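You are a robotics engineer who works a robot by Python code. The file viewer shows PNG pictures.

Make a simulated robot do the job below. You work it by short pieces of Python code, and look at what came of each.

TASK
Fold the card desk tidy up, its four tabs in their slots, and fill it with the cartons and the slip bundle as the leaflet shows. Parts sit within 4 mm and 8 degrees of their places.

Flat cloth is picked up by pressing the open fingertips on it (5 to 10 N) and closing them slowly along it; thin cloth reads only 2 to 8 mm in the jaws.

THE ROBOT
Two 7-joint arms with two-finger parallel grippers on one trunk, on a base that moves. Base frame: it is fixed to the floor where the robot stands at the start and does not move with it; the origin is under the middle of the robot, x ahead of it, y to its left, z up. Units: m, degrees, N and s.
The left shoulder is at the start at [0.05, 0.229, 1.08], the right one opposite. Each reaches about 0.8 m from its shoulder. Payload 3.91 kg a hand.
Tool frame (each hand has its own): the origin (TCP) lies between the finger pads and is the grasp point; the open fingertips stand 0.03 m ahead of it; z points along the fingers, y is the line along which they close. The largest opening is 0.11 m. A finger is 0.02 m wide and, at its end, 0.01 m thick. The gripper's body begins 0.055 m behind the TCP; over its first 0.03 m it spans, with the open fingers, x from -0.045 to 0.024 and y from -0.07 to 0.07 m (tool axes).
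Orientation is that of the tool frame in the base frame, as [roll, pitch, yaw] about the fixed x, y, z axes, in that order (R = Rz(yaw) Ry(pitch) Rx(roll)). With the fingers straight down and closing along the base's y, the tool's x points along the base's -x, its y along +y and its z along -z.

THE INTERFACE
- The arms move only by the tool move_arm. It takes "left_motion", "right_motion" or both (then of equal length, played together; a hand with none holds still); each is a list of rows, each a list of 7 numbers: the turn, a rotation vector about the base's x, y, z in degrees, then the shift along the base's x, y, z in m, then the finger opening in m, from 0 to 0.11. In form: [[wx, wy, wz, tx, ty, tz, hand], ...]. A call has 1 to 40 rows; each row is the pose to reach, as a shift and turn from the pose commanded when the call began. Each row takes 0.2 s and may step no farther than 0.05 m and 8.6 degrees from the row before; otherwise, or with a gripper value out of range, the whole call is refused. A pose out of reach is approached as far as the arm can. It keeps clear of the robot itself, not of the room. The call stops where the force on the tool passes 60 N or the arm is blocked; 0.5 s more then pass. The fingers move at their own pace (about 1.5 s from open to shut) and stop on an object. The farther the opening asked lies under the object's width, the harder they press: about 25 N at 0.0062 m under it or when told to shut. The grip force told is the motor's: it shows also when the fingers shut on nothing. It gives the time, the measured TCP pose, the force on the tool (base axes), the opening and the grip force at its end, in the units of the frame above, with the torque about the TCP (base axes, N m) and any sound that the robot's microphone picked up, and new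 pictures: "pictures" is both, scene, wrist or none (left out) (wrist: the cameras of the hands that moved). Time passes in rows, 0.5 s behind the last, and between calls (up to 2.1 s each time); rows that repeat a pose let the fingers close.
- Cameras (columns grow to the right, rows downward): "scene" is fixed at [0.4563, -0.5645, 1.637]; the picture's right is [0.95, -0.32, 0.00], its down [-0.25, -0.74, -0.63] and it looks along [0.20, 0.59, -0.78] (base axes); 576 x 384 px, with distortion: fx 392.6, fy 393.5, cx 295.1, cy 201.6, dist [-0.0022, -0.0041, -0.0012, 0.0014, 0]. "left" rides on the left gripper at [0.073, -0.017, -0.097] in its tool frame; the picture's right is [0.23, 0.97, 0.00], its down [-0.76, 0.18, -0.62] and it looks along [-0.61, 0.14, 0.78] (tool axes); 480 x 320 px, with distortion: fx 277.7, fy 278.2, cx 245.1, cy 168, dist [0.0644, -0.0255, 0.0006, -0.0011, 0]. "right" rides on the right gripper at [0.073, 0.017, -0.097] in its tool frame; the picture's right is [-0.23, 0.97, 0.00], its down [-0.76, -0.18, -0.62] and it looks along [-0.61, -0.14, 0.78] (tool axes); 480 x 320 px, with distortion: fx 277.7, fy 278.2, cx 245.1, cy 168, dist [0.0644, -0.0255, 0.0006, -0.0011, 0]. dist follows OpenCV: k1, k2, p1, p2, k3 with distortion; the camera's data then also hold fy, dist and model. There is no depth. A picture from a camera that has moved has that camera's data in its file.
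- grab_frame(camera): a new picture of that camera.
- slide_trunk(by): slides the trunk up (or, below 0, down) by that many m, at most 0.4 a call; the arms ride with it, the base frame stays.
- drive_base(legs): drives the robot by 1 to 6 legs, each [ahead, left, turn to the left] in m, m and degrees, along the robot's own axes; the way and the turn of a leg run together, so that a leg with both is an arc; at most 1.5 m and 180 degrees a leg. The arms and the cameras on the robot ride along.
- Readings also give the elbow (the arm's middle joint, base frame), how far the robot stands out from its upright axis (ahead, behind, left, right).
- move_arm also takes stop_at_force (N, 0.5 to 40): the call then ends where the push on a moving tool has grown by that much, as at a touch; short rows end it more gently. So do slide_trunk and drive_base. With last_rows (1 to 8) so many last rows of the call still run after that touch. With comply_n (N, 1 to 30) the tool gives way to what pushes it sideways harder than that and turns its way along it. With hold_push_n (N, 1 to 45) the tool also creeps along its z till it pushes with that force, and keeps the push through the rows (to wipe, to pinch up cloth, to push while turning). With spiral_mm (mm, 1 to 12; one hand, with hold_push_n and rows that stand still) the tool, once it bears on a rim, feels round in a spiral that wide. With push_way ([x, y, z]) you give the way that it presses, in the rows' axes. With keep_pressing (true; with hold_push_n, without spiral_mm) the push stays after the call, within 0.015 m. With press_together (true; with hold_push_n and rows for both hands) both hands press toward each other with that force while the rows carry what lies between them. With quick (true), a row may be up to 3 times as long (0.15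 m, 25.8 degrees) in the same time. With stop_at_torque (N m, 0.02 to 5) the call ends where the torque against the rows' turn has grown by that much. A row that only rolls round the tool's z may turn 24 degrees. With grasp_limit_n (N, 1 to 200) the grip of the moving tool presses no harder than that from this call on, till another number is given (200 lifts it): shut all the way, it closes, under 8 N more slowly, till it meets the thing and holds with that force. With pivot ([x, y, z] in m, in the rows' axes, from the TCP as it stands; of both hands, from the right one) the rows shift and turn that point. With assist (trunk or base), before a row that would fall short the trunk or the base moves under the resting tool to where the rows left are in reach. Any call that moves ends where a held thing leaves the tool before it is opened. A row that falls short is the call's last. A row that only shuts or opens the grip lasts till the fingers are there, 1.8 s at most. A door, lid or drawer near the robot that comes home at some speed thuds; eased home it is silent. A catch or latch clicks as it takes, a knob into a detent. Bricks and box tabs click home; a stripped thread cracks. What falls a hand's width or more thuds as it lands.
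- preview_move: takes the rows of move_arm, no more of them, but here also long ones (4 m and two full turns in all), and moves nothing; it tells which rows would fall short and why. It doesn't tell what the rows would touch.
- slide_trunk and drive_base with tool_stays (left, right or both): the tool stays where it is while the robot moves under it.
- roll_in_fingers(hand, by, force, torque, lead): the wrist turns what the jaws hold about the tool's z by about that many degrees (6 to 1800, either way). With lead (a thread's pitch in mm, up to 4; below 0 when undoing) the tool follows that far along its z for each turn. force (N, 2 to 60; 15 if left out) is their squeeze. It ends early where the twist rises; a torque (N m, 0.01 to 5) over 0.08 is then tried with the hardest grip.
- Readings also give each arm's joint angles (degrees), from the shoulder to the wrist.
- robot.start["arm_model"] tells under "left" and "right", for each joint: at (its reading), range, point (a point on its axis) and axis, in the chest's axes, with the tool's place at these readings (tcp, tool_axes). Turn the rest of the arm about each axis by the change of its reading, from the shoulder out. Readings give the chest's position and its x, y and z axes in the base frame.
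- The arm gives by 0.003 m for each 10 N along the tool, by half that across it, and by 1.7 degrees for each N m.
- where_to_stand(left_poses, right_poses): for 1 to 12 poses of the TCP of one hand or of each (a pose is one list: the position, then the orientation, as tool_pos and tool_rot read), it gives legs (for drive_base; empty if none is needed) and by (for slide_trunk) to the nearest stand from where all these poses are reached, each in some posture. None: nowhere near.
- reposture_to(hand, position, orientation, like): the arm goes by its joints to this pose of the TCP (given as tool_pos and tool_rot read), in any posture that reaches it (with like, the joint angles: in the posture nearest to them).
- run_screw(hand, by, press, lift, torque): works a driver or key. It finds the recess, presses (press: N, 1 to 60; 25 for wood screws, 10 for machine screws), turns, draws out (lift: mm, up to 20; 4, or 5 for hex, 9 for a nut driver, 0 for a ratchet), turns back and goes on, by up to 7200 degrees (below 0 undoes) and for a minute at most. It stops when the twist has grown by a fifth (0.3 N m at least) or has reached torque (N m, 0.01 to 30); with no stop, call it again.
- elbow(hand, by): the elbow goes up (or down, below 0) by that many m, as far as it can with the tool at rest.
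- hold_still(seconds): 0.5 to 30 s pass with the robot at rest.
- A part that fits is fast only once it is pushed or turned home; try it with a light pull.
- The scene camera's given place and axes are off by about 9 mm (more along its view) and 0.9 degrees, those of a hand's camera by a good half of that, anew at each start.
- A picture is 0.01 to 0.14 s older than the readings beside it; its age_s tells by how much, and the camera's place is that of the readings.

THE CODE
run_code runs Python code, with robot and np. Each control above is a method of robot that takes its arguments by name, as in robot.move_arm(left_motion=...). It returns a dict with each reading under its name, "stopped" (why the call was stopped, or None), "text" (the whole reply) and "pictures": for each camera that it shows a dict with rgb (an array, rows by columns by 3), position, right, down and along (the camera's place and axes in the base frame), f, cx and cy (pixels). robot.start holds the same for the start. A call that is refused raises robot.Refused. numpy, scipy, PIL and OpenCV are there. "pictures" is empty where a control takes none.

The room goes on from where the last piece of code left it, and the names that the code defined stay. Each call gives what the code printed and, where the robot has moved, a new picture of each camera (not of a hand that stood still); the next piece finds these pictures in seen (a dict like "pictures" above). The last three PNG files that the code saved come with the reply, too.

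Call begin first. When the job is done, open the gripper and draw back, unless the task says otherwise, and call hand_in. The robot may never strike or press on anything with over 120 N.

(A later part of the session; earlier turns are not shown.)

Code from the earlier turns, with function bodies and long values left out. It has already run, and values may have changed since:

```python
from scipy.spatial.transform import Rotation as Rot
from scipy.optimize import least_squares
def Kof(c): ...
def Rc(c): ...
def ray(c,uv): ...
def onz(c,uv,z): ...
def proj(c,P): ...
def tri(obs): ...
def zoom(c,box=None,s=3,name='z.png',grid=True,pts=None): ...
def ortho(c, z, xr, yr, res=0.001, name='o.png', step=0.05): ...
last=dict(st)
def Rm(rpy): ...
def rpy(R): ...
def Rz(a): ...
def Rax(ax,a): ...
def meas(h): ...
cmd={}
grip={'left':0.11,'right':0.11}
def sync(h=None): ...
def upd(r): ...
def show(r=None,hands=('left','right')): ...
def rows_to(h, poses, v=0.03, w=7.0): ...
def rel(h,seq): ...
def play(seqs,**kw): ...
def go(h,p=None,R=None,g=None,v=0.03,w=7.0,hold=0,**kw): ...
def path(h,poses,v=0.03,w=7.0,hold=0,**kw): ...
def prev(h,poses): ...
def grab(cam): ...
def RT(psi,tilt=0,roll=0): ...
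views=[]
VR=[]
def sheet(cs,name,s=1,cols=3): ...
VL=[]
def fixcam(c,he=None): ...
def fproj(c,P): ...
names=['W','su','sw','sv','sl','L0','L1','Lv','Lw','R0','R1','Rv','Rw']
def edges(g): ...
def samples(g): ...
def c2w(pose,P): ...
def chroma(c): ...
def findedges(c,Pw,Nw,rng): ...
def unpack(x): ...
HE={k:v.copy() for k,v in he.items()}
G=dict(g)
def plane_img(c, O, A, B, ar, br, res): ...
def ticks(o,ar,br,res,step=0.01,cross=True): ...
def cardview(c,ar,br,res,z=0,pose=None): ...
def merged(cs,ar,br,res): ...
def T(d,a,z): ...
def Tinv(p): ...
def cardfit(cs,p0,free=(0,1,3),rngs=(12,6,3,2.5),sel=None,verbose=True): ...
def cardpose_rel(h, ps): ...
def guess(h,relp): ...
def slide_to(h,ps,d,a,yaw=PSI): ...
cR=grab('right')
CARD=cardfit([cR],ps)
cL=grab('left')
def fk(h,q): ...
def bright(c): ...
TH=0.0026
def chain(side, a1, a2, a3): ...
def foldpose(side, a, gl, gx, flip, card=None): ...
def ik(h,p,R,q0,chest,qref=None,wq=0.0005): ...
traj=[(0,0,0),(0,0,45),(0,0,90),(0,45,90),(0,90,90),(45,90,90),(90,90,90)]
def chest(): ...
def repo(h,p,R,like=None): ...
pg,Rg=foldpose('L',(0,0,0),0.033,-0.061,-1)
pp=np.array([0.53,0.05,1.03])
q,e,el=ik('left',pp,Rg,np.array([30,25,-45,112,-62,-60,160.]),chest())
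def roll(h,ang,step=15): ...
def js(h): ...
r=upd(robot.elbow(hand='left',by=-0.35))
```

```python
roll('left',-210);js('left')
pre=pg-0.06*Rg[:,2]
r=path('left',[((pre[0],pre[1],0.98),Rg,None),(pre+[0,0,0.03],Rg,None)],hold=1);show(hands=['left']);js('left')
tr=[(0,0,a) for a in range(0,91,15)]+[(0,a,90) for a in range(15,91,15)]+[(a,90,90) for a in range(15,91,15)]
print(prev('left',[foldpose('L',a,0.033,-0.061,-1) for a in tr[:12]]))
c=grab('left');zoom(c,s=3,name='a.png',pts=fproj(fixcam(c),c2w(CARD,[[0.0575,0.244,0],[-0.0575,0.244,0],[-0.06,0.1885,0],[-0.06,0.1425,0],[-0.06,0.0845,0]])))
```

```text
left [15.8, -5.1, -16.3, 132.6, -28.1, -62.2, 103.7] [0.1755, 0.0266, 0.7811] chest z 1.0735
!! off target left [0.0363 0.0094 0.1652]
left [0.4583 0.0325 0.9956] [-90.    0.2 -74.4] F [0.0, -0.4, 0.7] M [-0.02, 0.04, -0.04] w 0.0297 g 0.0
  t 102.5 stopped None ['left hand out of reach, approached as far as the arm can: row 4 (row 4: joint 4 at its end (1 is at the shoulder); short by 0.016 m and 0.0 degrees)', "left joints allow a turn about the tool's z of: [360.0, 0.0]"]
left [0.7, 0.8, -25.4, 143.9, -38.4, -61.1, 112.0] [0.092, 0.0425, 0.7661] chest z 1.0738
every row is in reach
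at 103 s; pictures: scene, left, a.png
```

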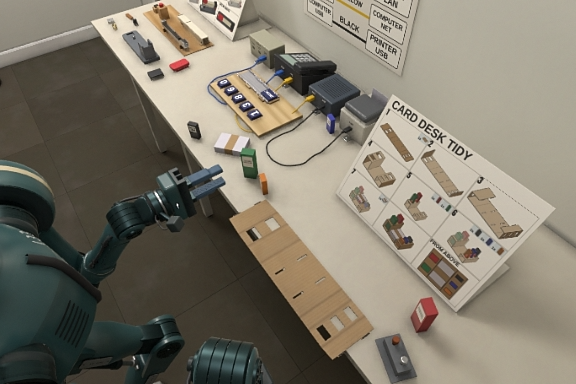

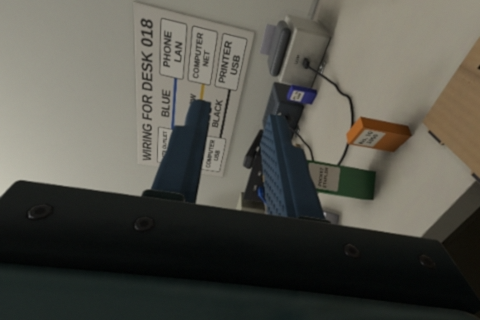

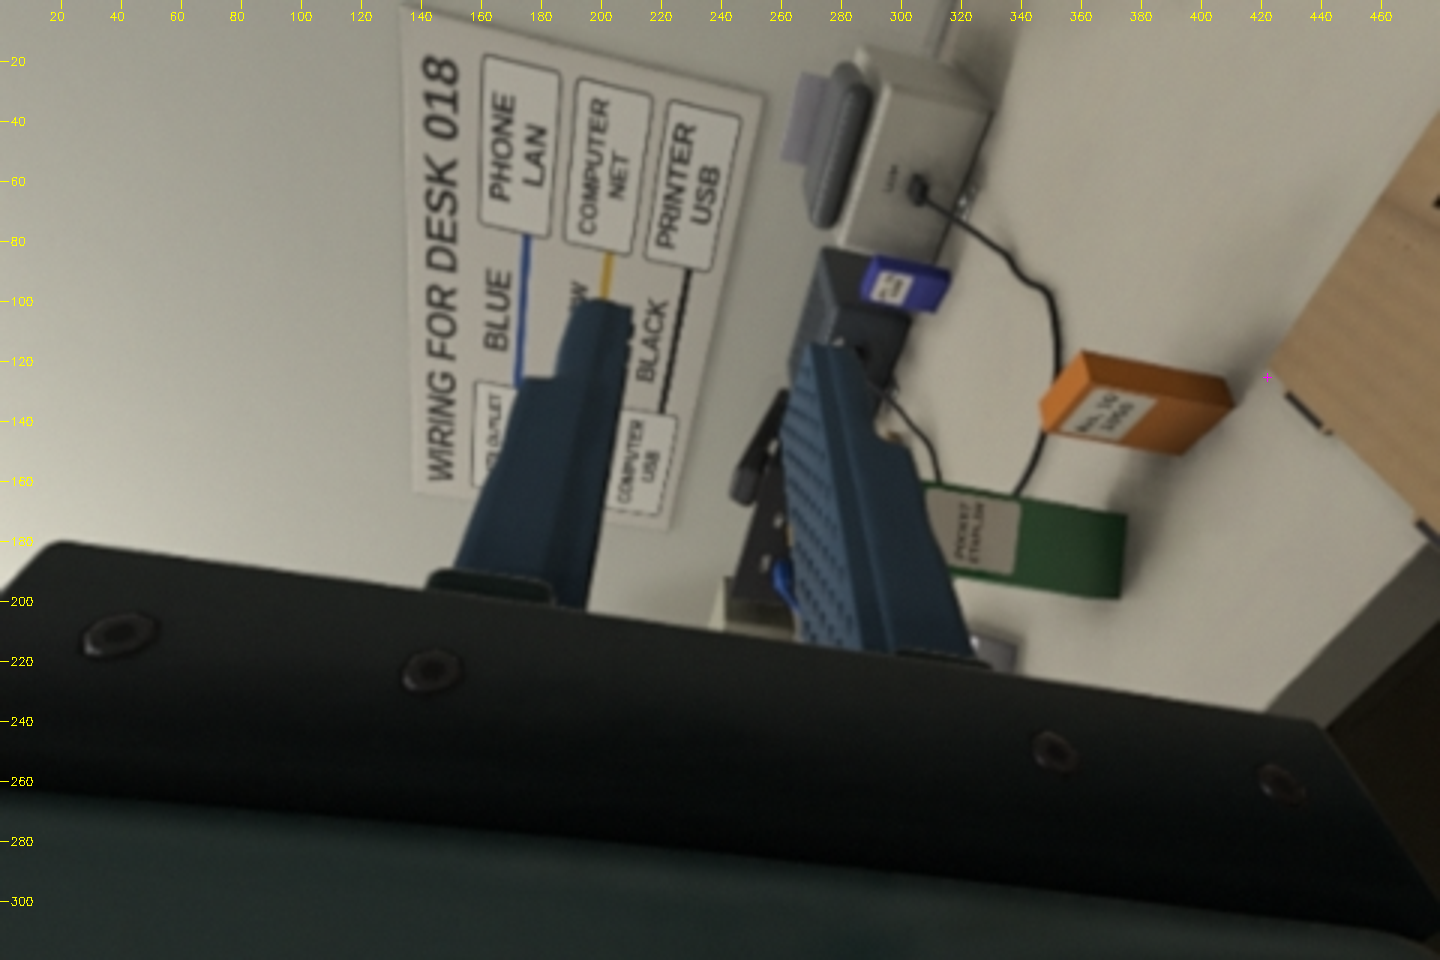

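```python
p=cmd['left'][0]
r=path('left',[(p+[0,0,-0.08],Rg,None),(pre+[0,0,0.06],Rg,None),(pre+[0,0,0.0],Rg,None)],hold=1);show(hands=['left']);js('left')
cl=grab('left')
hp=c2w(CARD,[0.008,-0.005,0])
print(prev('right',[(hp+[0,0,0.15],RT(15))]))
r=go('right',hp+[0,0,0.15],RT(15),g=0.0,hold=1);show(hands=['right']);js('right')
roll('right',270);show(hands=['right']);js('right')
cr=grab('right');zoom(cl,s=3,name='a.png',pts=fproj(fixcam(cl),c2w(CARD,[[0.0575,0.244,0],[-0.0575,0.244,0],[-0.06,0.1885,0],[-0.06,0.1425,0],[-0.06,0.0845,0]])))
```

```text
left [0.4226 0.0216 0.8016] [-89.6  -0.1 -74.3] F [-0.3, -0.1, 0.4] M [0.03, -0.05, 0.03] w 0.0297 g 0.0
  t 105.9 stopped None ["left joints allow a turn about the tool's z of: [360.0, 0.0]"]
left [-19.0, 18.6, -33.5, 122.3, -80.4, -45.9, 171.8] [-0.0206, 0.1217, 0.786] chest z 1.0743
every row is in reach
right [ 0.608  -0.1607  0.9489] [-179.8   -0.2 -165.2] F [-0.8, -0.7, -0.4] M [-0.02, 0.0, 0.01] w 0.0 g 18.0
  t 109.3 stopped None ["right joints allow a turn about the tool's z of: [320.0, -30.0]"]
right [107.5, 10.1, -108.7, 63.9, -67.5, 84.5, -137.0] [0.4327, -0.4033, 1.1651] chest z 1.0753
right [ 0.6075 -0.1615  0.9511] [180.   0. -75.] F [-0.6, 0.6, 0.0] M [0.0, -0.01, 0.02] w 0.0 g 18.0
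  t 113.4 stopped None ["right joints allow a turn about the tool's z of: [50.0, -300.0]"]
right [117.1, 5.4, -127.0, 64.2, -49.6, 75.2, 127.3] [0.4174, -0.3835, 1.2043] chest z 1.0741
at 113 s; pictures: scene, right, left, a.png
```

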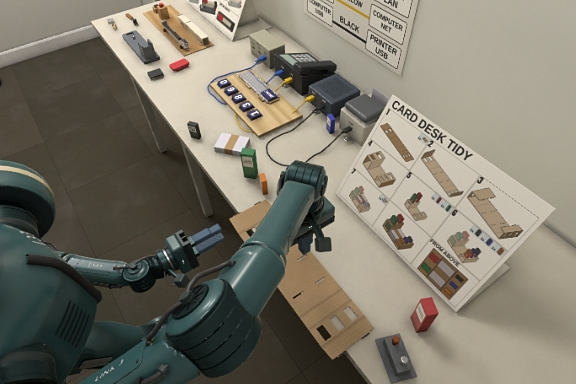

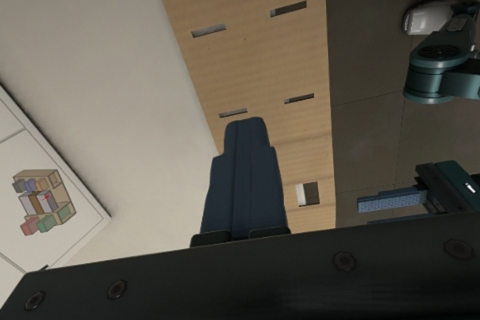

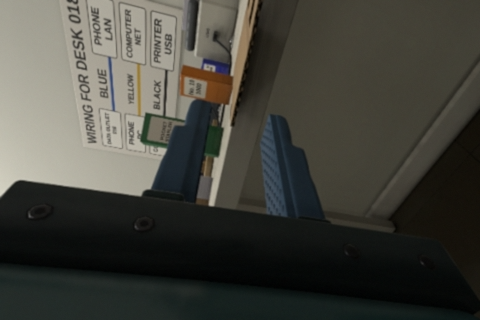

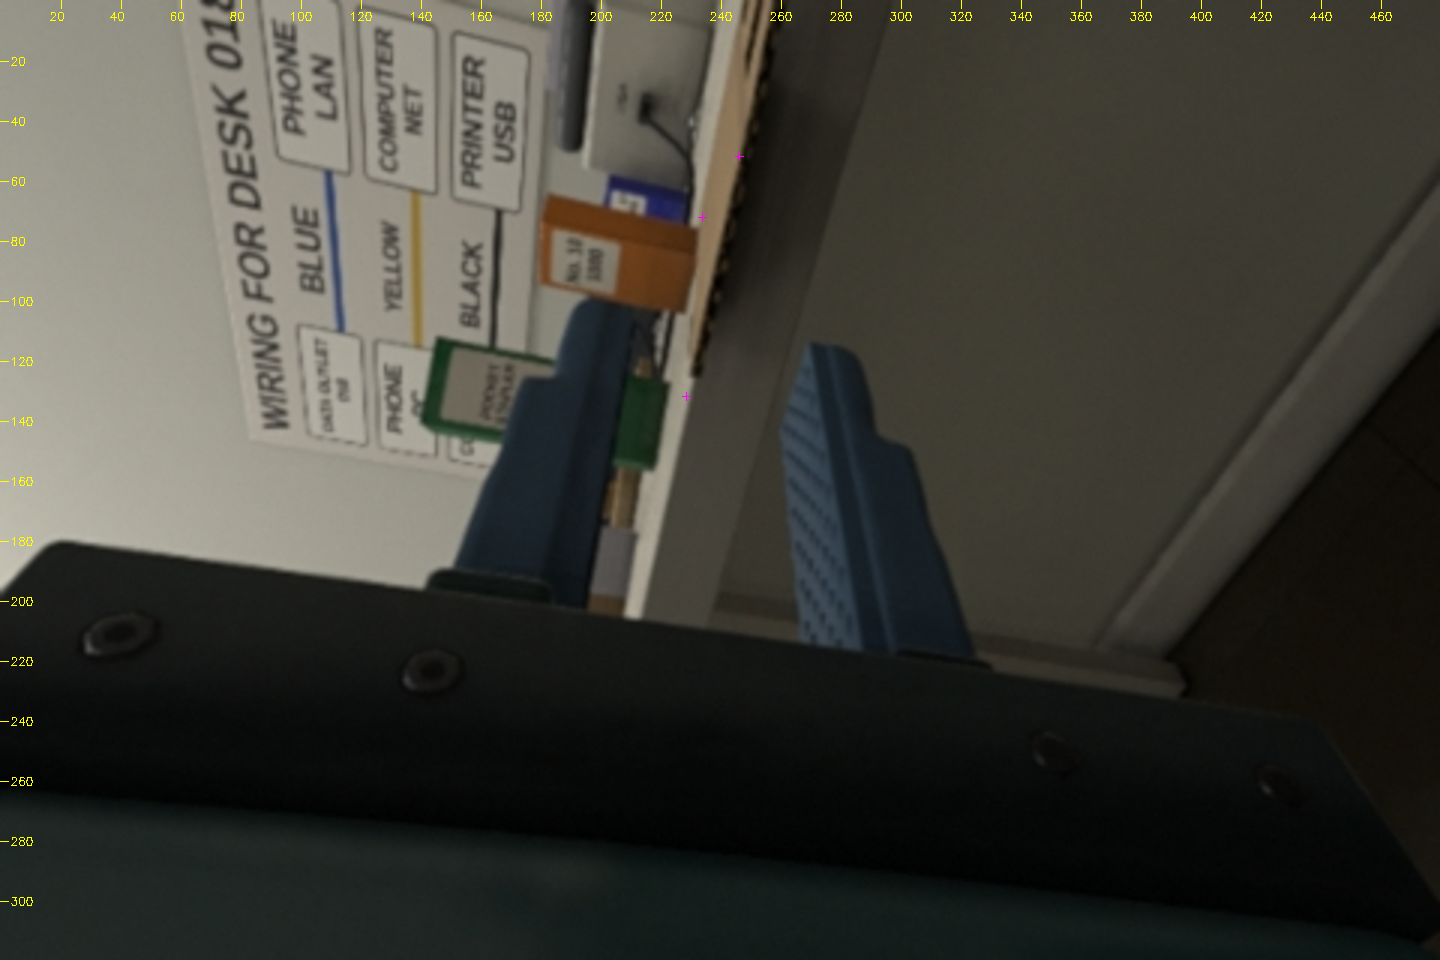

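```python
CARD=cardfit([cr],CARD);cardfit([cr],CARD,free=(0,1,2,3))
hp=c2w(CARD,[0.008,-0.005,0]);RH=RT(CARD[3]+90,12)
tip=lambda p,R:np.array(p)-0.03*R[:,2]
r=go('right',tip(hp+[0,0,0.05],RH),RH,hold=1);cr2=grab('right');cardfit([cr2],CARD)
r=go('right',tip(hp+[0,0,0.012],RH),RH,hold=1)
r=go('right',tip(hp-[0,0,0.008],RH),RH,v=0.002,stop_at_force=3);show(hands=['right'])
print('tip',meas('right')[0]+0.03*RH[:,2])
cr3=grab('right');cardfit([cr3],CARD)
zoom(cr3,s=3,name='a.png',pts=fproj(fixcam(cr3),c2w(CARD,samples(G)[0])))
```

```text
card [ 0.6002 -0.1577  0.8017 15.6012] T [0.0256 0.0209 0.8017] n 82 med 0.11
card [ 0.6001 -0.1577  0.8016 15.6066] T [0.0256 0.0209 0.8016] n 82 med 0.12
card [ 0.5999 -0.1587  0.8017 15.6689] T [0.0251 0.02   0.8017] n 79 med 0.16
right [ 0.6105 -0.1674  0.8348] [-179.9   12.   -74.5] F [-0.3, 0.4, 0.6] M [-0.04, -0.04, 0.02] w 0.0 g 17.7
  t 117.2 stopped stopped in row 7 (right hand): the force on the tool changed by as much as was asked; the commanded pose now lies on the row's line, as far along as the tool got ["right joints allow a turn about the tool's z of: [60.0, -300.0]", "stopped in row 7 (right hand): the force on the tool changed by as much as was asked; the commanded pose now lies on the row's line, as far along as the tool got"]
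tip [ 0.6088 -0.1614  0.8055]
card [ 0.5997 -0.1579  0.8017 15.7285] T [0.0251 0.0209 0.8017] n 58 med 0.33
at 117 s; pictures: scene, right, a.png
```

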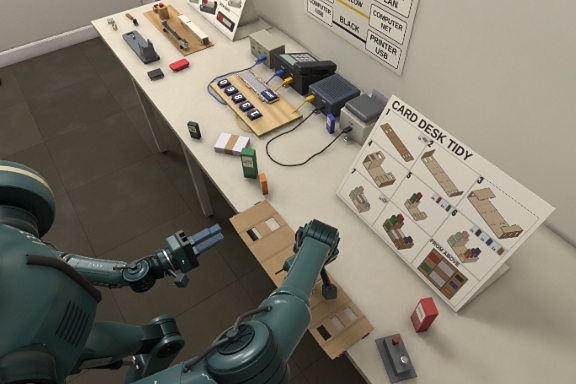

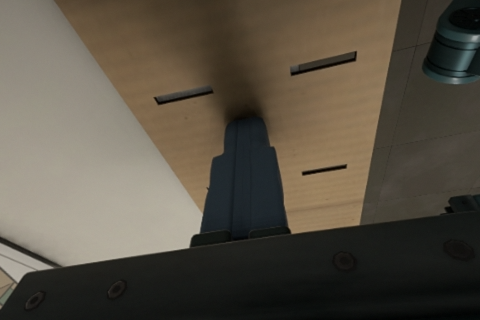

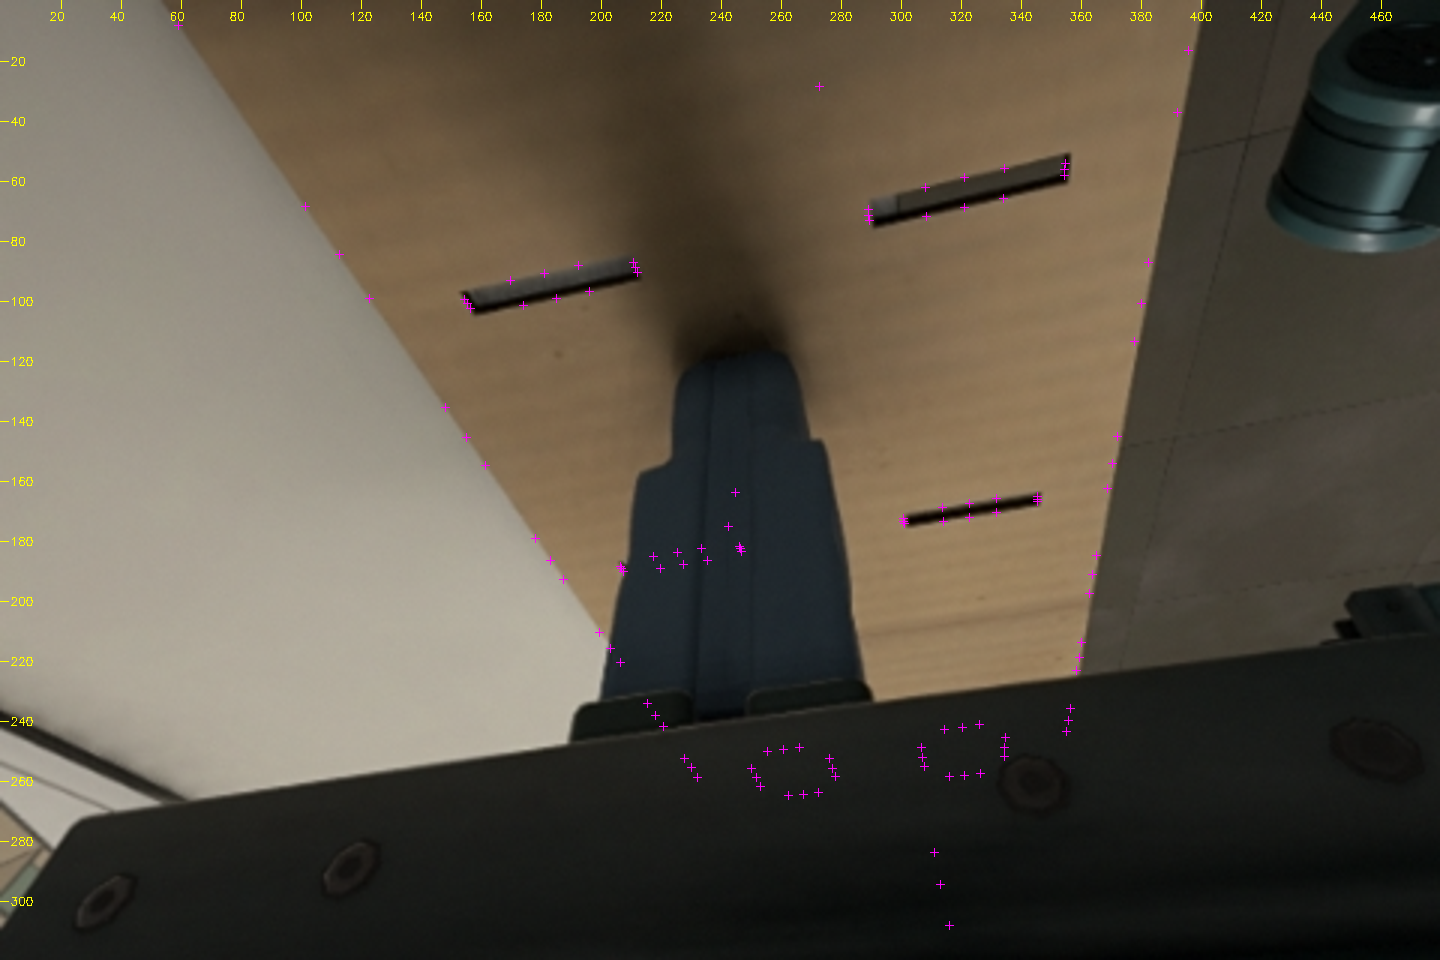

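```python
def press(h,n=7):
    p,R=cmd[h]
    r=play({h:[(p,R,grip[h])]*6},hold_push_n=n,keep_pressing=True,push_way=[0,0,-1]);show(hands=[h]);return r
r=press('right')
VL2=[grab('left')]
def off(pR,dx,dz=0): return (pR[0]+dx*pR[1][:,2]+[0,0,dz],pR[1],None)
for seg in (tr[1:7],tr[7:13],tr[13:16],tr[16:]):
    r=path('left',[off(foldpose('L',a,0.033,-0.061,-1),-0.05,0.0) for a in seg],w=8,hold=1);show();js('left')
    VL2.append(grab('left'))
sheet(VL2+[grab('right')],'a.png')
```

```text
right [ 0.6105 -0.1674  0.8346] [-179.8   12.1  -74.5] F [-0.4, -0.7, 6.8] M [-0.07, 0.01, 0.01] w 0.0 g 17.6
  t 118.6 stopped None ["right joints allow a turn about the tool's z of: [60.0, -300.0]"]
left [ 0.4425 -0.0071  0.8364] [ 92.7  89.9 108. ] F [-0.2, 0.9, -1.0] M [0.02, -0.01, -0.02] w 0.0297 g 0.1
right [ 0.6105 -0.1674  0.8346] [-179.8   12.1  -74.5] F [-1.1, -0.9, 7.4] M [-0.08, 0.03, 0.01] w 0.0 g 17.3
  t 121.5 stopped None ["left joints allow a turn about the tool's z of: [280.0, -60.0]"]
left [-6.6, 21.1, -44.5, 124.4, -70.5, -58.5, 72.9] [0.036, 0.1381, 0.7802] chest z 1.0743
left [ 0.4624 -0.084   0.8478] [ 90.4   0.1 105.6] F [-1.0, -0.1, 0.3] M [0.02, 0.01, -0.02] w 0.0297 g 0.0
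right [ 0.6105 -0.1674  0.8346] [-179.8   12.1  -74.5] F [-1.2, 0.0, 6.5] M [-0.03, 0.04, 0.02] w 0.0 g 17.1
  t 124.9 stopped None ["left joints allow a turn about the tool's z of: [180.0, -60.0]"]
left [9.1, 14.1, -61.1, 116.5, -68.8, -74.4, -18.7] [0.1237, 0.1106, 0.7756] chest z 1.075
left [ 0.475  -0.1217  0.8509] [ 90.3 -45.  105.9] F [0.5, -0.8, -0.7] M [-0.03, -0.01, 0.03] w 0.0297 g 0.1
right [ 0.6105 -0.1674  0.8346] [-179.8   12.1  -74.5] F [-1.3, -0.5, 7.2] M [-0.05, 0.02, -0.04] w 0.0 g 17.5
  t 126.5 stopped None ["left joints allow a turn about the tool's z of: [130.0, -80.0]"]
left [16.4, 9.0, -67.5, 110.3, -67.5, -81.1, -62.7] [0.1597, 0.0875, 0.7812] chest z 1.0746
left [ 0.4823 -0.1528  0.8261] [ -37.   -89.6 -126.7] F [-0.7, -0.1, 0.0] M [0.01, 0.0, 0.01] w 0.0297 g 0.0
right [ 0.6105 -0.1674  0.8346] [-179.8   12.1  -74.5] F [-0.7, -1.0, 7.1] M [-0.04, 0.05, -0.04] w 0.0 g 17.6
  t 128.2 stopped None ["left joints allow a turn about the tool's z of: [100.0, -110.0]"]
left [22.1, 5.8, -74.5, 100.8, -66.3, -85.9, -100.8] [0.1891, 0.0715, 0.7884] chest z 1.0741
at 128 s; pictures: scene, left, a.png
```

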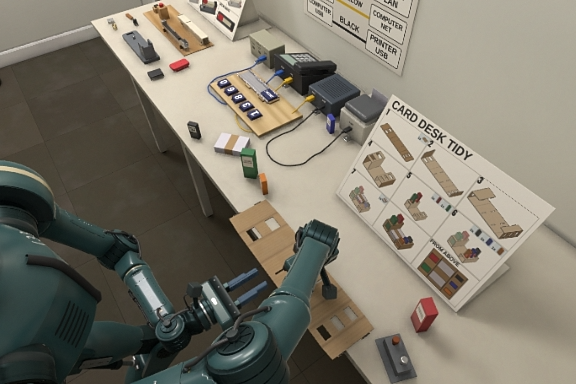

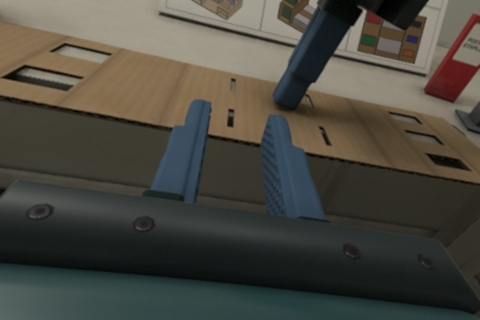

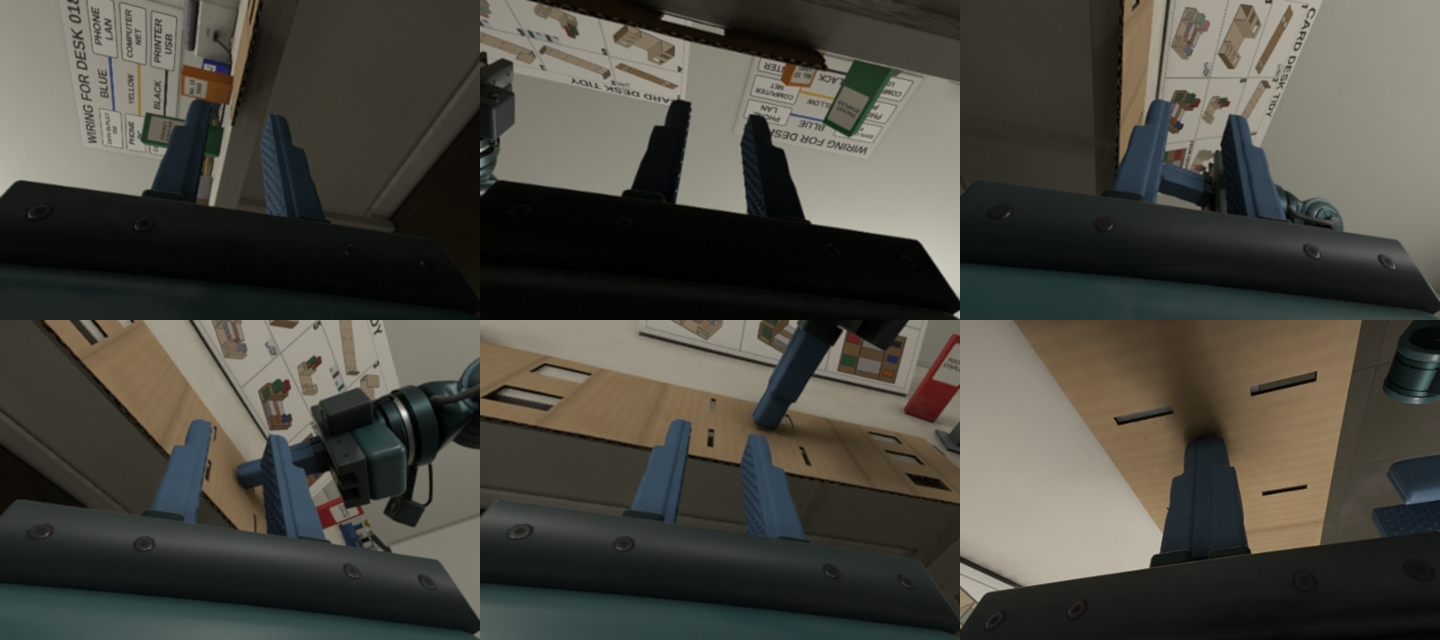

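```python
p,R=cmd['left']
r=go('left',c2w(CARD,[-0.09,0.12,0.07]),hold=1);VL2.append(grab('left'))
r=go('left',c2w(CARD,[-0.09,0.19,0.05]),R@Rz(-35),hold=1);VL2.append(grab('left'))
P,N=samples(G)
for c,nm in zip(VL2[-3:],'abc'): zoom(c,s=3,name=nm+'.png',pts=fproj(fixcam(c),c2w(CARD,P)))
```

```text
at 131 s; pictures: scene, left, a.png, b.png, c.png
```

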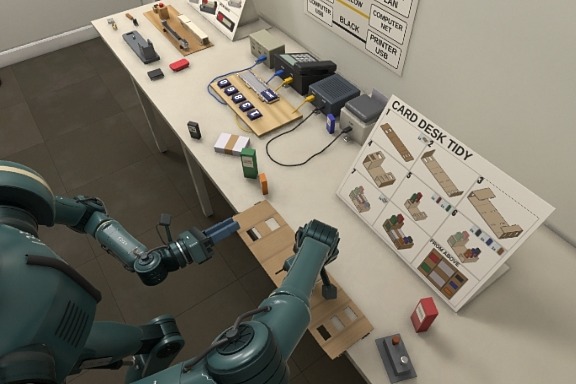

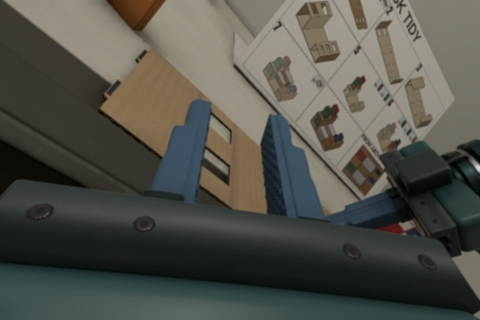

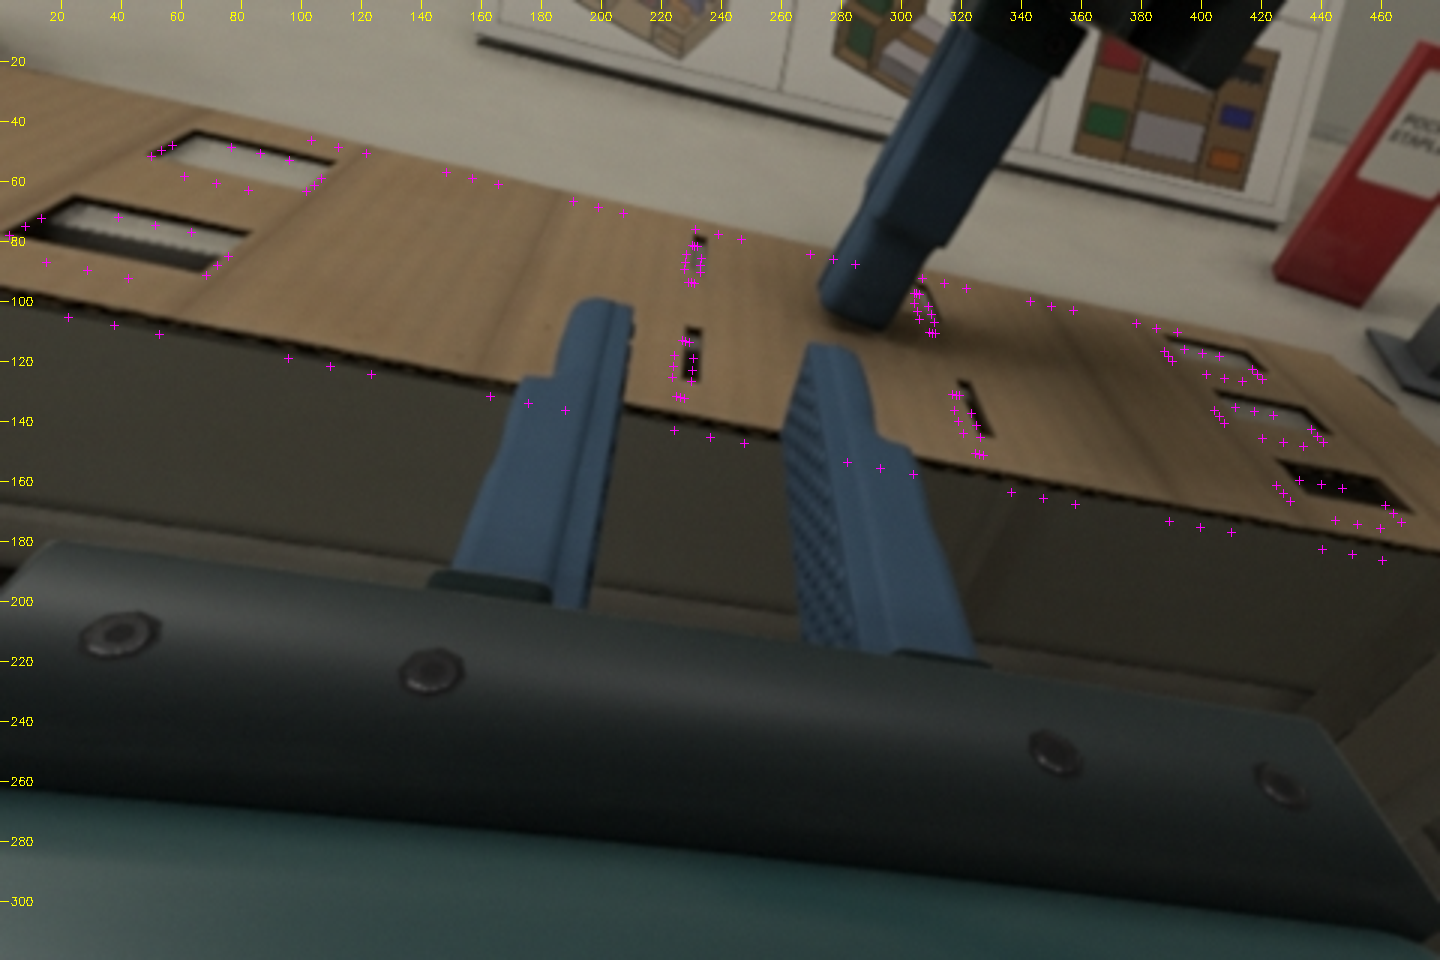

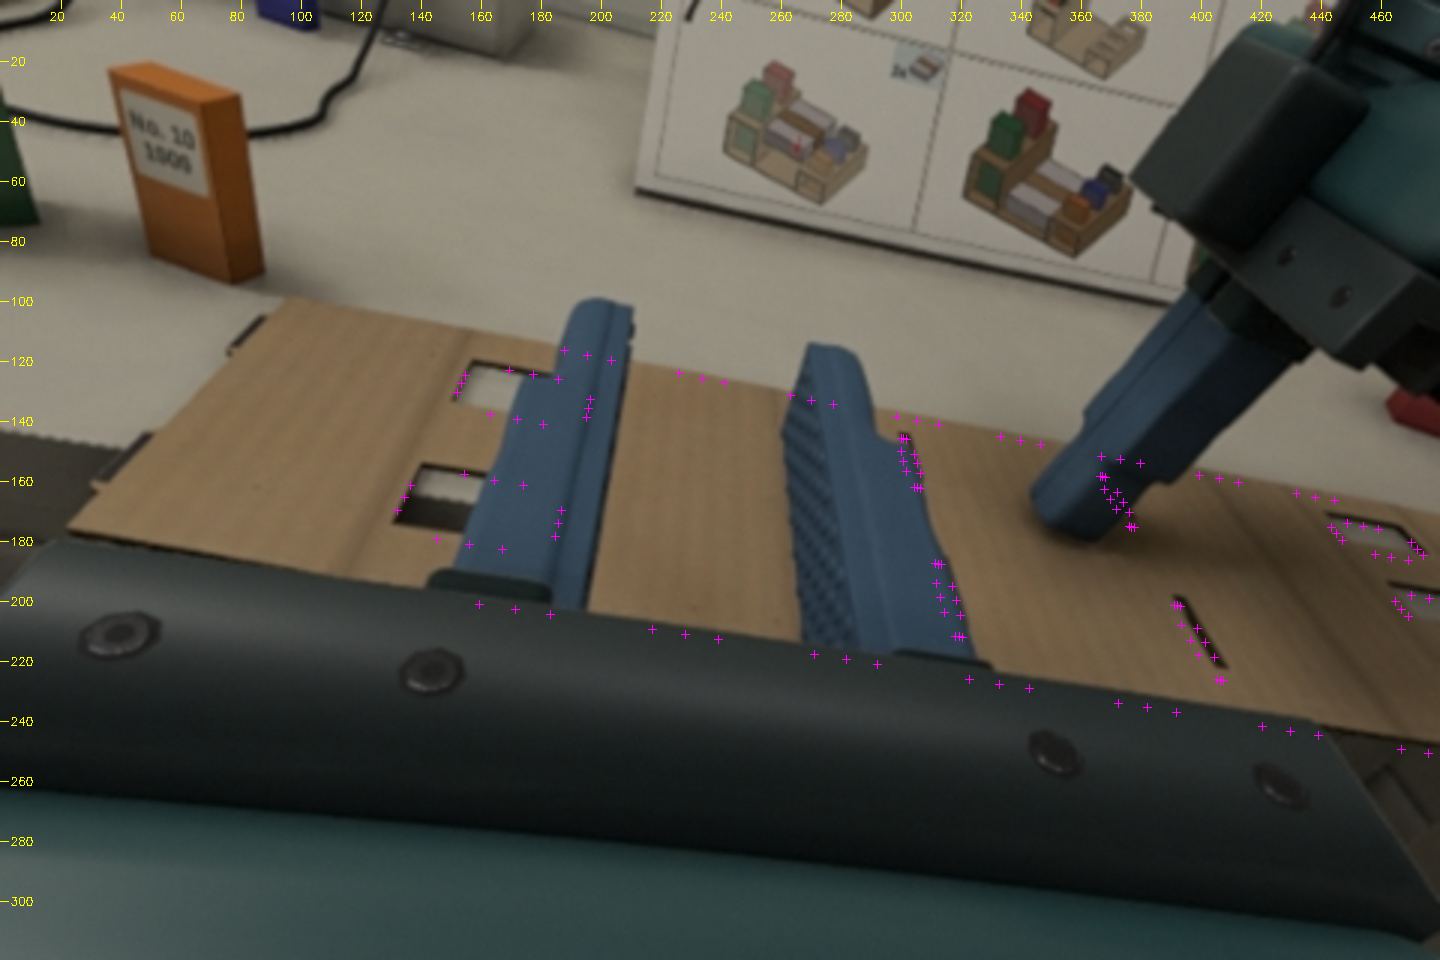

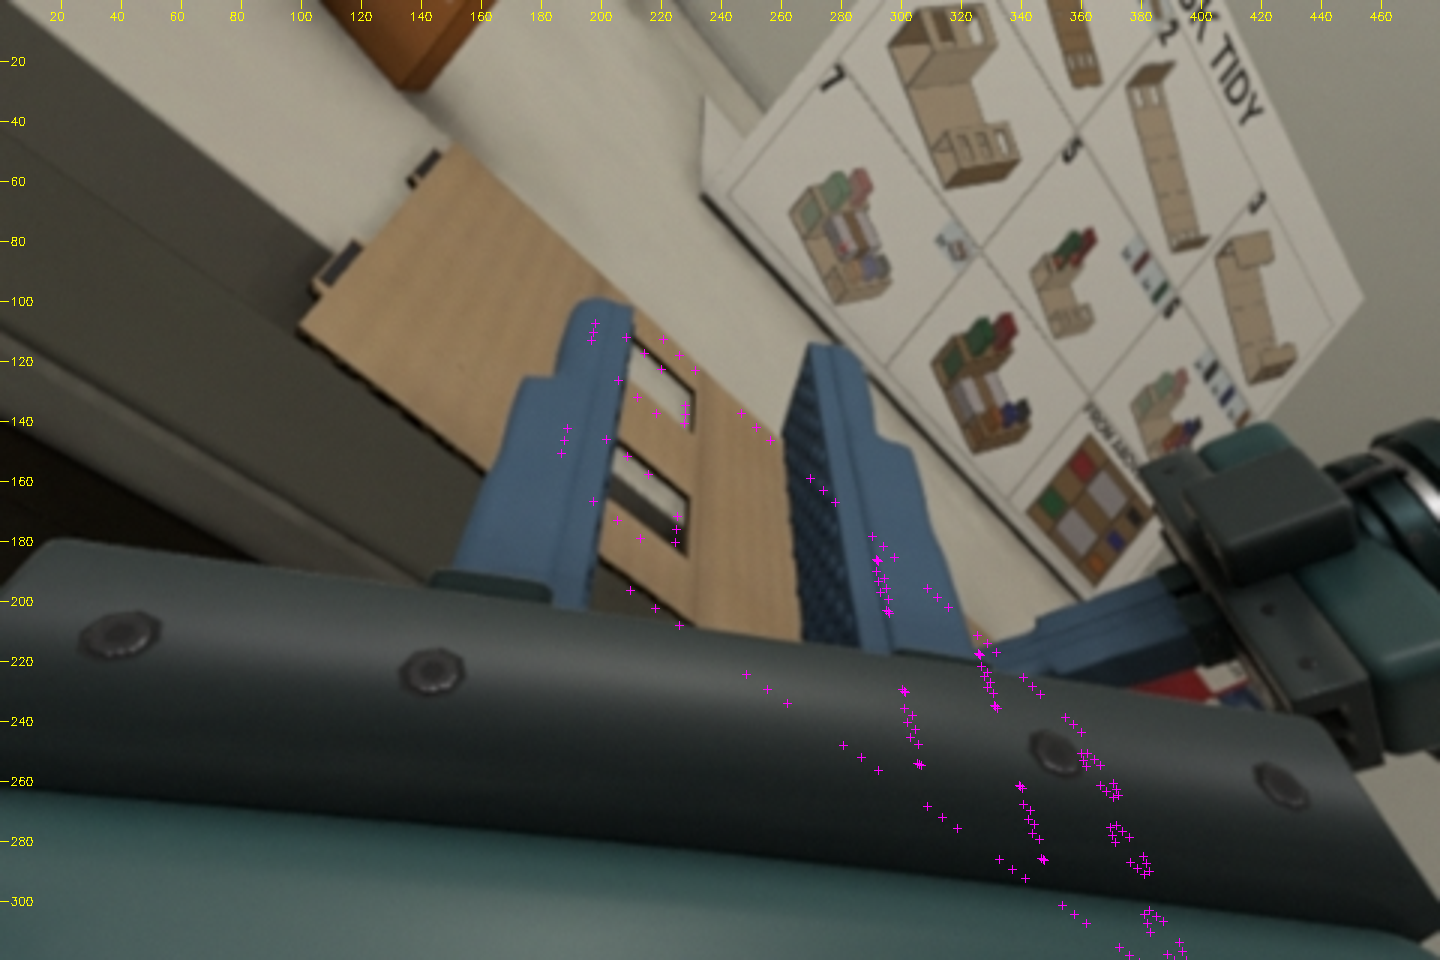

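```python
VIEWS=[(c,0) for c in VR+VL]+[(c,1) for c in [cr,cr2,cr3,cR,cL]+VL2[-4:]]
x=np.r_[HE['left'],HE['right'],[0.708,-0.1096,0.8017,6.9],[G[k] for k in names],CARD[0],CARD[1],CARD[3]]
def unpack2(x):
    he,ps,g=unpack(x);return he,[ps,np.array([x[-3],x[-2],ps[2],x[-1]])],g
for rng in (8,6,4,3,2.5):
    he,pss,g=unpack2(x);P,N=samples(g);obs=[]
    for c,k in VIEWS:
        o=findedges(fixcam(c,he[c['hand']]),c2w(pss[k],P),N@Rz(pss[k][3]).T,rng)
        obs.append((np.array([a[0] for a in o]),np.array([a[1] for a in o]),np.array([a[2] for a in o])))
    def res(x,split=False):
        he,pss,g=unpack2(x);P,N=samples(g);Pw=[c2w(p_,P) for p_ in pss];out=[]
        for (c,k),(i,uv,n) in zip(VIEWS,obs):
            out.append(np.sum((fproj(fixcam(c,he[c['hand']]),Pw[k][i])-uv)*n,1))
        if split: return out
        return np.concatenate(out+[x[:3]/0.003,x[3:6]/0.006,x[6:9]/0.003,x[9:12]/0.006])
    s=least_squares(res,x,loss='soft_l1',f_scale=0.7,x_scale=np.r_[np.full(15,1e-3),0.1,np.full(len(names)+2,1e-3),0.1]);x=s.x
    print(rng,len(s.fun),np.median(np.abs(s.fun)))
he,pss,g=unpack2(x);print(he,pss,{k:round(float(v),4) for k,v in g.items()})
print([(len(r),round(float(np.sqrt(np.median(r**2))),2)) for r in res(x,True)])
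for c in VL2[-3:]+[cr3]:
    print('cam in tool',(np.array(c['position'])-c['tp'])@c['tR'],(fixcam(c,he[c['hand']])['position']-c['tp'])@c['tR'])
```

```text
8 1961 0.41699147595432645
6 1990 0.4278163333712709
4 2007 0.4230002423053288
3 2011 0.42494148851560687
2.5 2011 0.4218265319610758
{'left': array([ 0.004 ,  0.0042, -0.0086, -0.0034,  0.0056,  0.0114]), 'right': array([-0.0004, -0.0015, -0.0028,  0.0034, -0.0033, -0.0063])} [array([ 0.7085, -0.1098,  0.8033,  6.7962]), array([ 0.5998, -0.1579,  0.8033, 15.614 ])] {'W': 0.06, 'su': 0.0373, 'sw': 0.0024, 'sv': 0.032, 'sl': 0.0139, 'L0': 0.1449, 'L1': 0.1837, 'Lv': 0.028, 'Lw': 0.0131, 'R0': -0.1561, 'R1': -0.1241, 'Rv': 0.0371, 'Rw': 0.0085}
[(100, 0.22), (99, 0.25), (78, 0.31), (70, 1.53), (79, 0.29), (114, 0.26), (109, 0.75), (68, 0.47), (113, 0.38), (76, 0.8), (54, 0.2), (47, 0.26), (44, 0.41), (38, 0.57), (114, 0.56), (40, 0.64), (67, 0.9), (112, 0.36), (81, 0.53), (79, 0.27), (57, 0.23), (125, 0.38), (64, 0.29), (23, 0.31), (93, 0.69), (31, 0.83), (24, 0.61)]
cam in tool [ 0.0738 -0.017  -0.0948] [ 0.0767 -0.0136 -0.1042]
cam in tool [ 0.0726 -0.0185 -0.0971] [ 0.0755 -0.0151 -0.1064]
cam in tool [ 0.0733 -0.0152 -0.0975] [ 0.0763 -0.0117 -0.1068]
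cam in tool [ 0.0743  0.0167 -0.0972] [ 0.0773  0.0169 -0.0985]
at 131 s; pictures: none, as the robot has not moved
```

```python
HE={k:v.copy() for k,v in he.items()};G=dict(g);CARD=pss[1].copy();ZC=0.8033;ZT=ZC-TH
MOUNT={}
for h,cs in(('left',VL+VL2),('right',VR+views+[cr,cr2,cr3])):
    pp=np.array([(np.array(c['position'])-c['tp'])@c['tR'] for c in cs]);RR=Rot.from_matrix([c['tR'].T@Rc(c) for c in cs])
    MOUNT[h]=(pp.mean(0),RR.mean().as_matrix());print(h,pp.mean(0),pp.std(0),np.degrees((RR*RR.mean().inv()).as_rotvec()).std(0))
def camtool(c):
    m,Rm_=MOUNT[c['hand']];U,_,Vt=np.linalg.svd(Rc(c));R=U@Vt@Rm_.T
    return np.array(c['position'])-R@m,R
def incard(p): return Rz(-CARD[3])@(np.array(p)-CARD[:3])
c=VL2[-1];print(camtool(c)[0],c['tp'],cmd['left'][0])
gl,gx=0.033,-0.061
pg,Rg=foldpose('L',(0,0,0),gl,gx,-1)
r=path('left',[off(foldpose('L',(0,90,90),gl,gx,-1),-0.055)]+[off(foldpose('L',a,gl,gx,-1),-0.055) for a in tr[11::-1]],w=8,hold=1);show();js('left')
c=grab('left');print(incard(camtool(c)[0]),incard(c['tp']),incard(cmd['left'][0]))
zoom(c,(160,0,320,160),s=7,name='a.png',pts=fproj(fixcam(c),c2w(CARD,[[0.0575,0.243,0],[-0.0575,0.243,0],[-0.0575,0.243,-TH],[-0.06,0.188,0],[-0.06,0.188,-TH]])))
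```

```text
left [ 0.0731 -0.0173 -0.0973] [0.0008 0.001  0.0009] [0.0795 0.0657 0.0614]
right [ 0.0728  0.0161 -0.0973] [0.0014 0.0007 0.0006] [0.0791 0.077  0.08  ]
[ 0.4609 -0.0019  0.8527] [ 0.4608 -0.0002  0.8515] [0.4624 0.0011 0.8517]
left [0.4276 0.023  0.8036] [-89.7  -0.3 -74.6] F [0.3, 0.4, -0.6] M [-0.01, -0.01, 0.03] w 0.0297 g 0.1
right [ 0.6106 -0.1673  0.8346] [-179.8   12.1  -74.5] F [-0.2, -1.1, 7.0] M [-0.06, 0.01, 0.01] w 0.0 g 17.1
  t 137.4 stopped None ["left joints allow a turn about the tool's z of: [360.0, 0.0]"]
left [-18.8, 17.3, -32.0, 122.1, -79.0, -44.0, 170.3] [-0.0201, 0.1134, 0.7851] chest z 1.0744
[-0.1172  0.2195  0.0006] [-0.1171  0.2205  0.0003] [-0.116   0.2215 -0.0013]
at 137 s; pictures: scene, left, a.png
```

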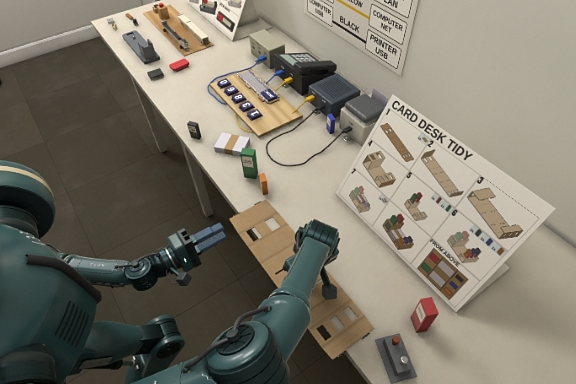

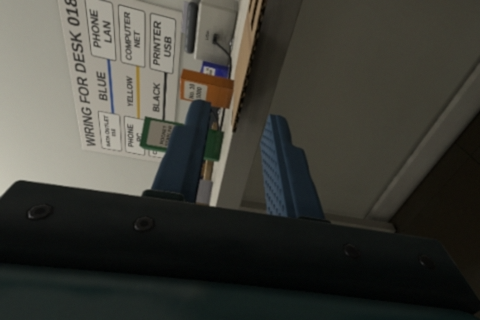

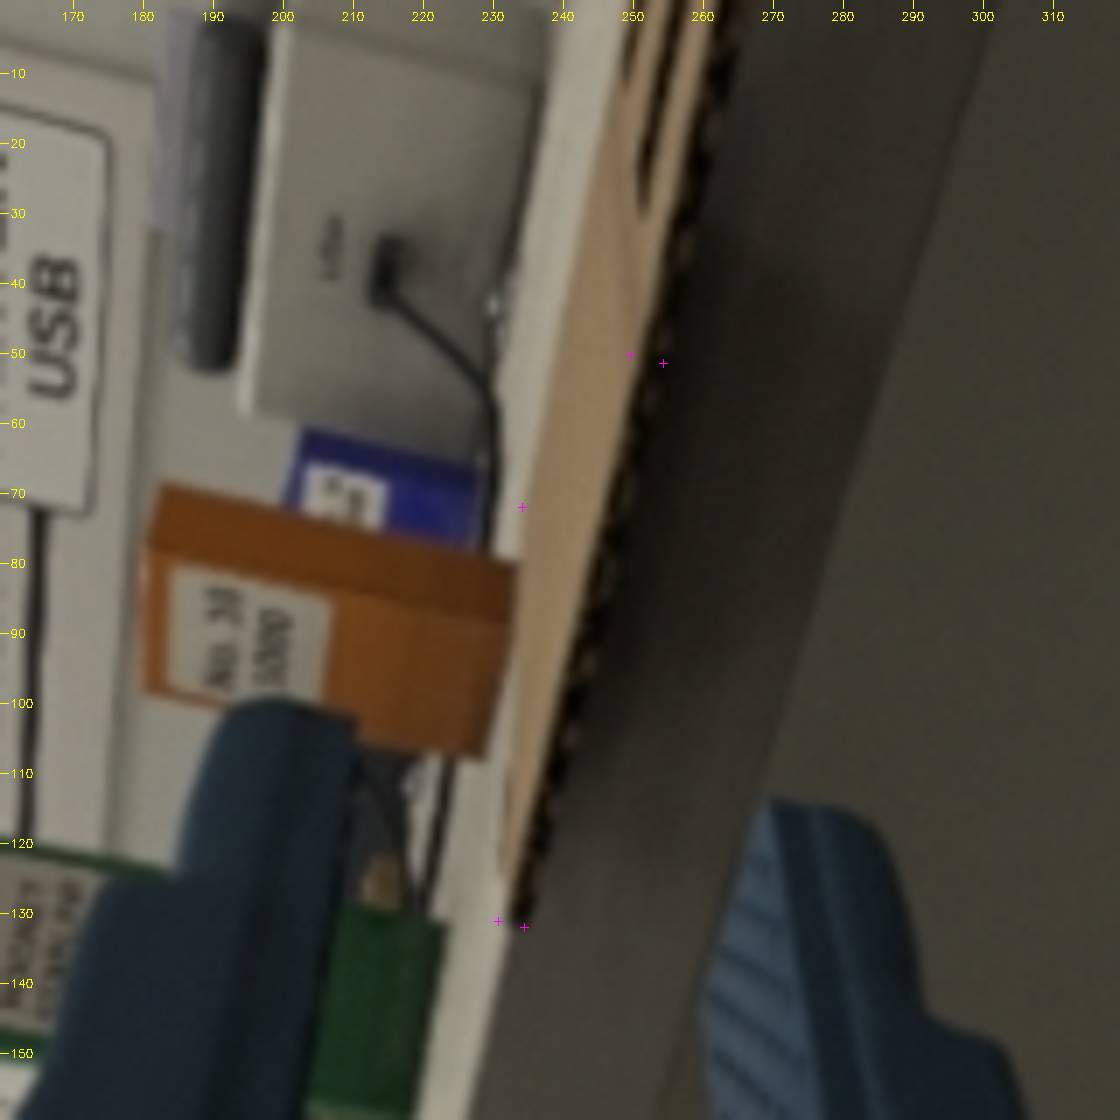

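```python
SIDE={'R':dict(s=-1,c1=0.0832,l1=0.034,l2=0.046,l3=0.0322),'L':dict(s=1,c1=0.0838,l1=0.058,l2=0.046,l3=0.0553)}
def csync(h):
    c=grab(h);cmd[h]=camtool(c);return c
csync('left')
pg,Rg=foldpose('L',(0,0,0),gl,gx,-1)
r=go('left',pg-0.02*Rg[:,2],Rg,g=0.02,v=0.01)
r=go('left',pg,Rg,v=0.004,stop_at_force=4);show()
c=grab('left');print(incard(camtool(c)[0]),incard(cmd['left'][0]))
r=go('left',g=0.0,hold=4);show()
c=grab('left');print(incard(camtool(c)[0]));zoom(c,s=3,name='a.png')
```

```text
left [0.4816 0.0387 0.8005] [-89.8   0.4 -74.3] F [0.6, -0.3, 0.3] M [-0.01, 0.04, -0.01] w 0.0195 g 0.1
right [ 0.6106 -0.1673  0.8346] [-179.8   12.1  -74.5] F [-0.8, 0.3, 6.7] M [-0.01, 0.02, 0.02] w 0.0 g 17.6
  t 140.0 stopped None ["left joints allow a turn about the tool's z of: [360.0, -10.0]"]
[-0.0604  0.2219 -0.0012] [-0.061   0.2208 -0.0013]
left [0.4813 0.0387 0.8003] [-89.8   0.3 -74.3] F [-0.7, 0.3, 2.7] M [-0.09, 0.07, 0.01] w 0.0022 g 24.8
right [ 0.6106 -0.1673  0.8346] [-179.8   12.1  -74.5] F [-0.3, -0.8, 6.3] M [-0.05, 0.04, 0.01] w 0.0 g 17.0
  t 141.6 stopped None ["left joints allow a turn about the tool's z of: [360.0, -10.0]"]
[-0.0603  0.2212 -0.0021]
at 142 s; pictures: scene, left, a.png
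```

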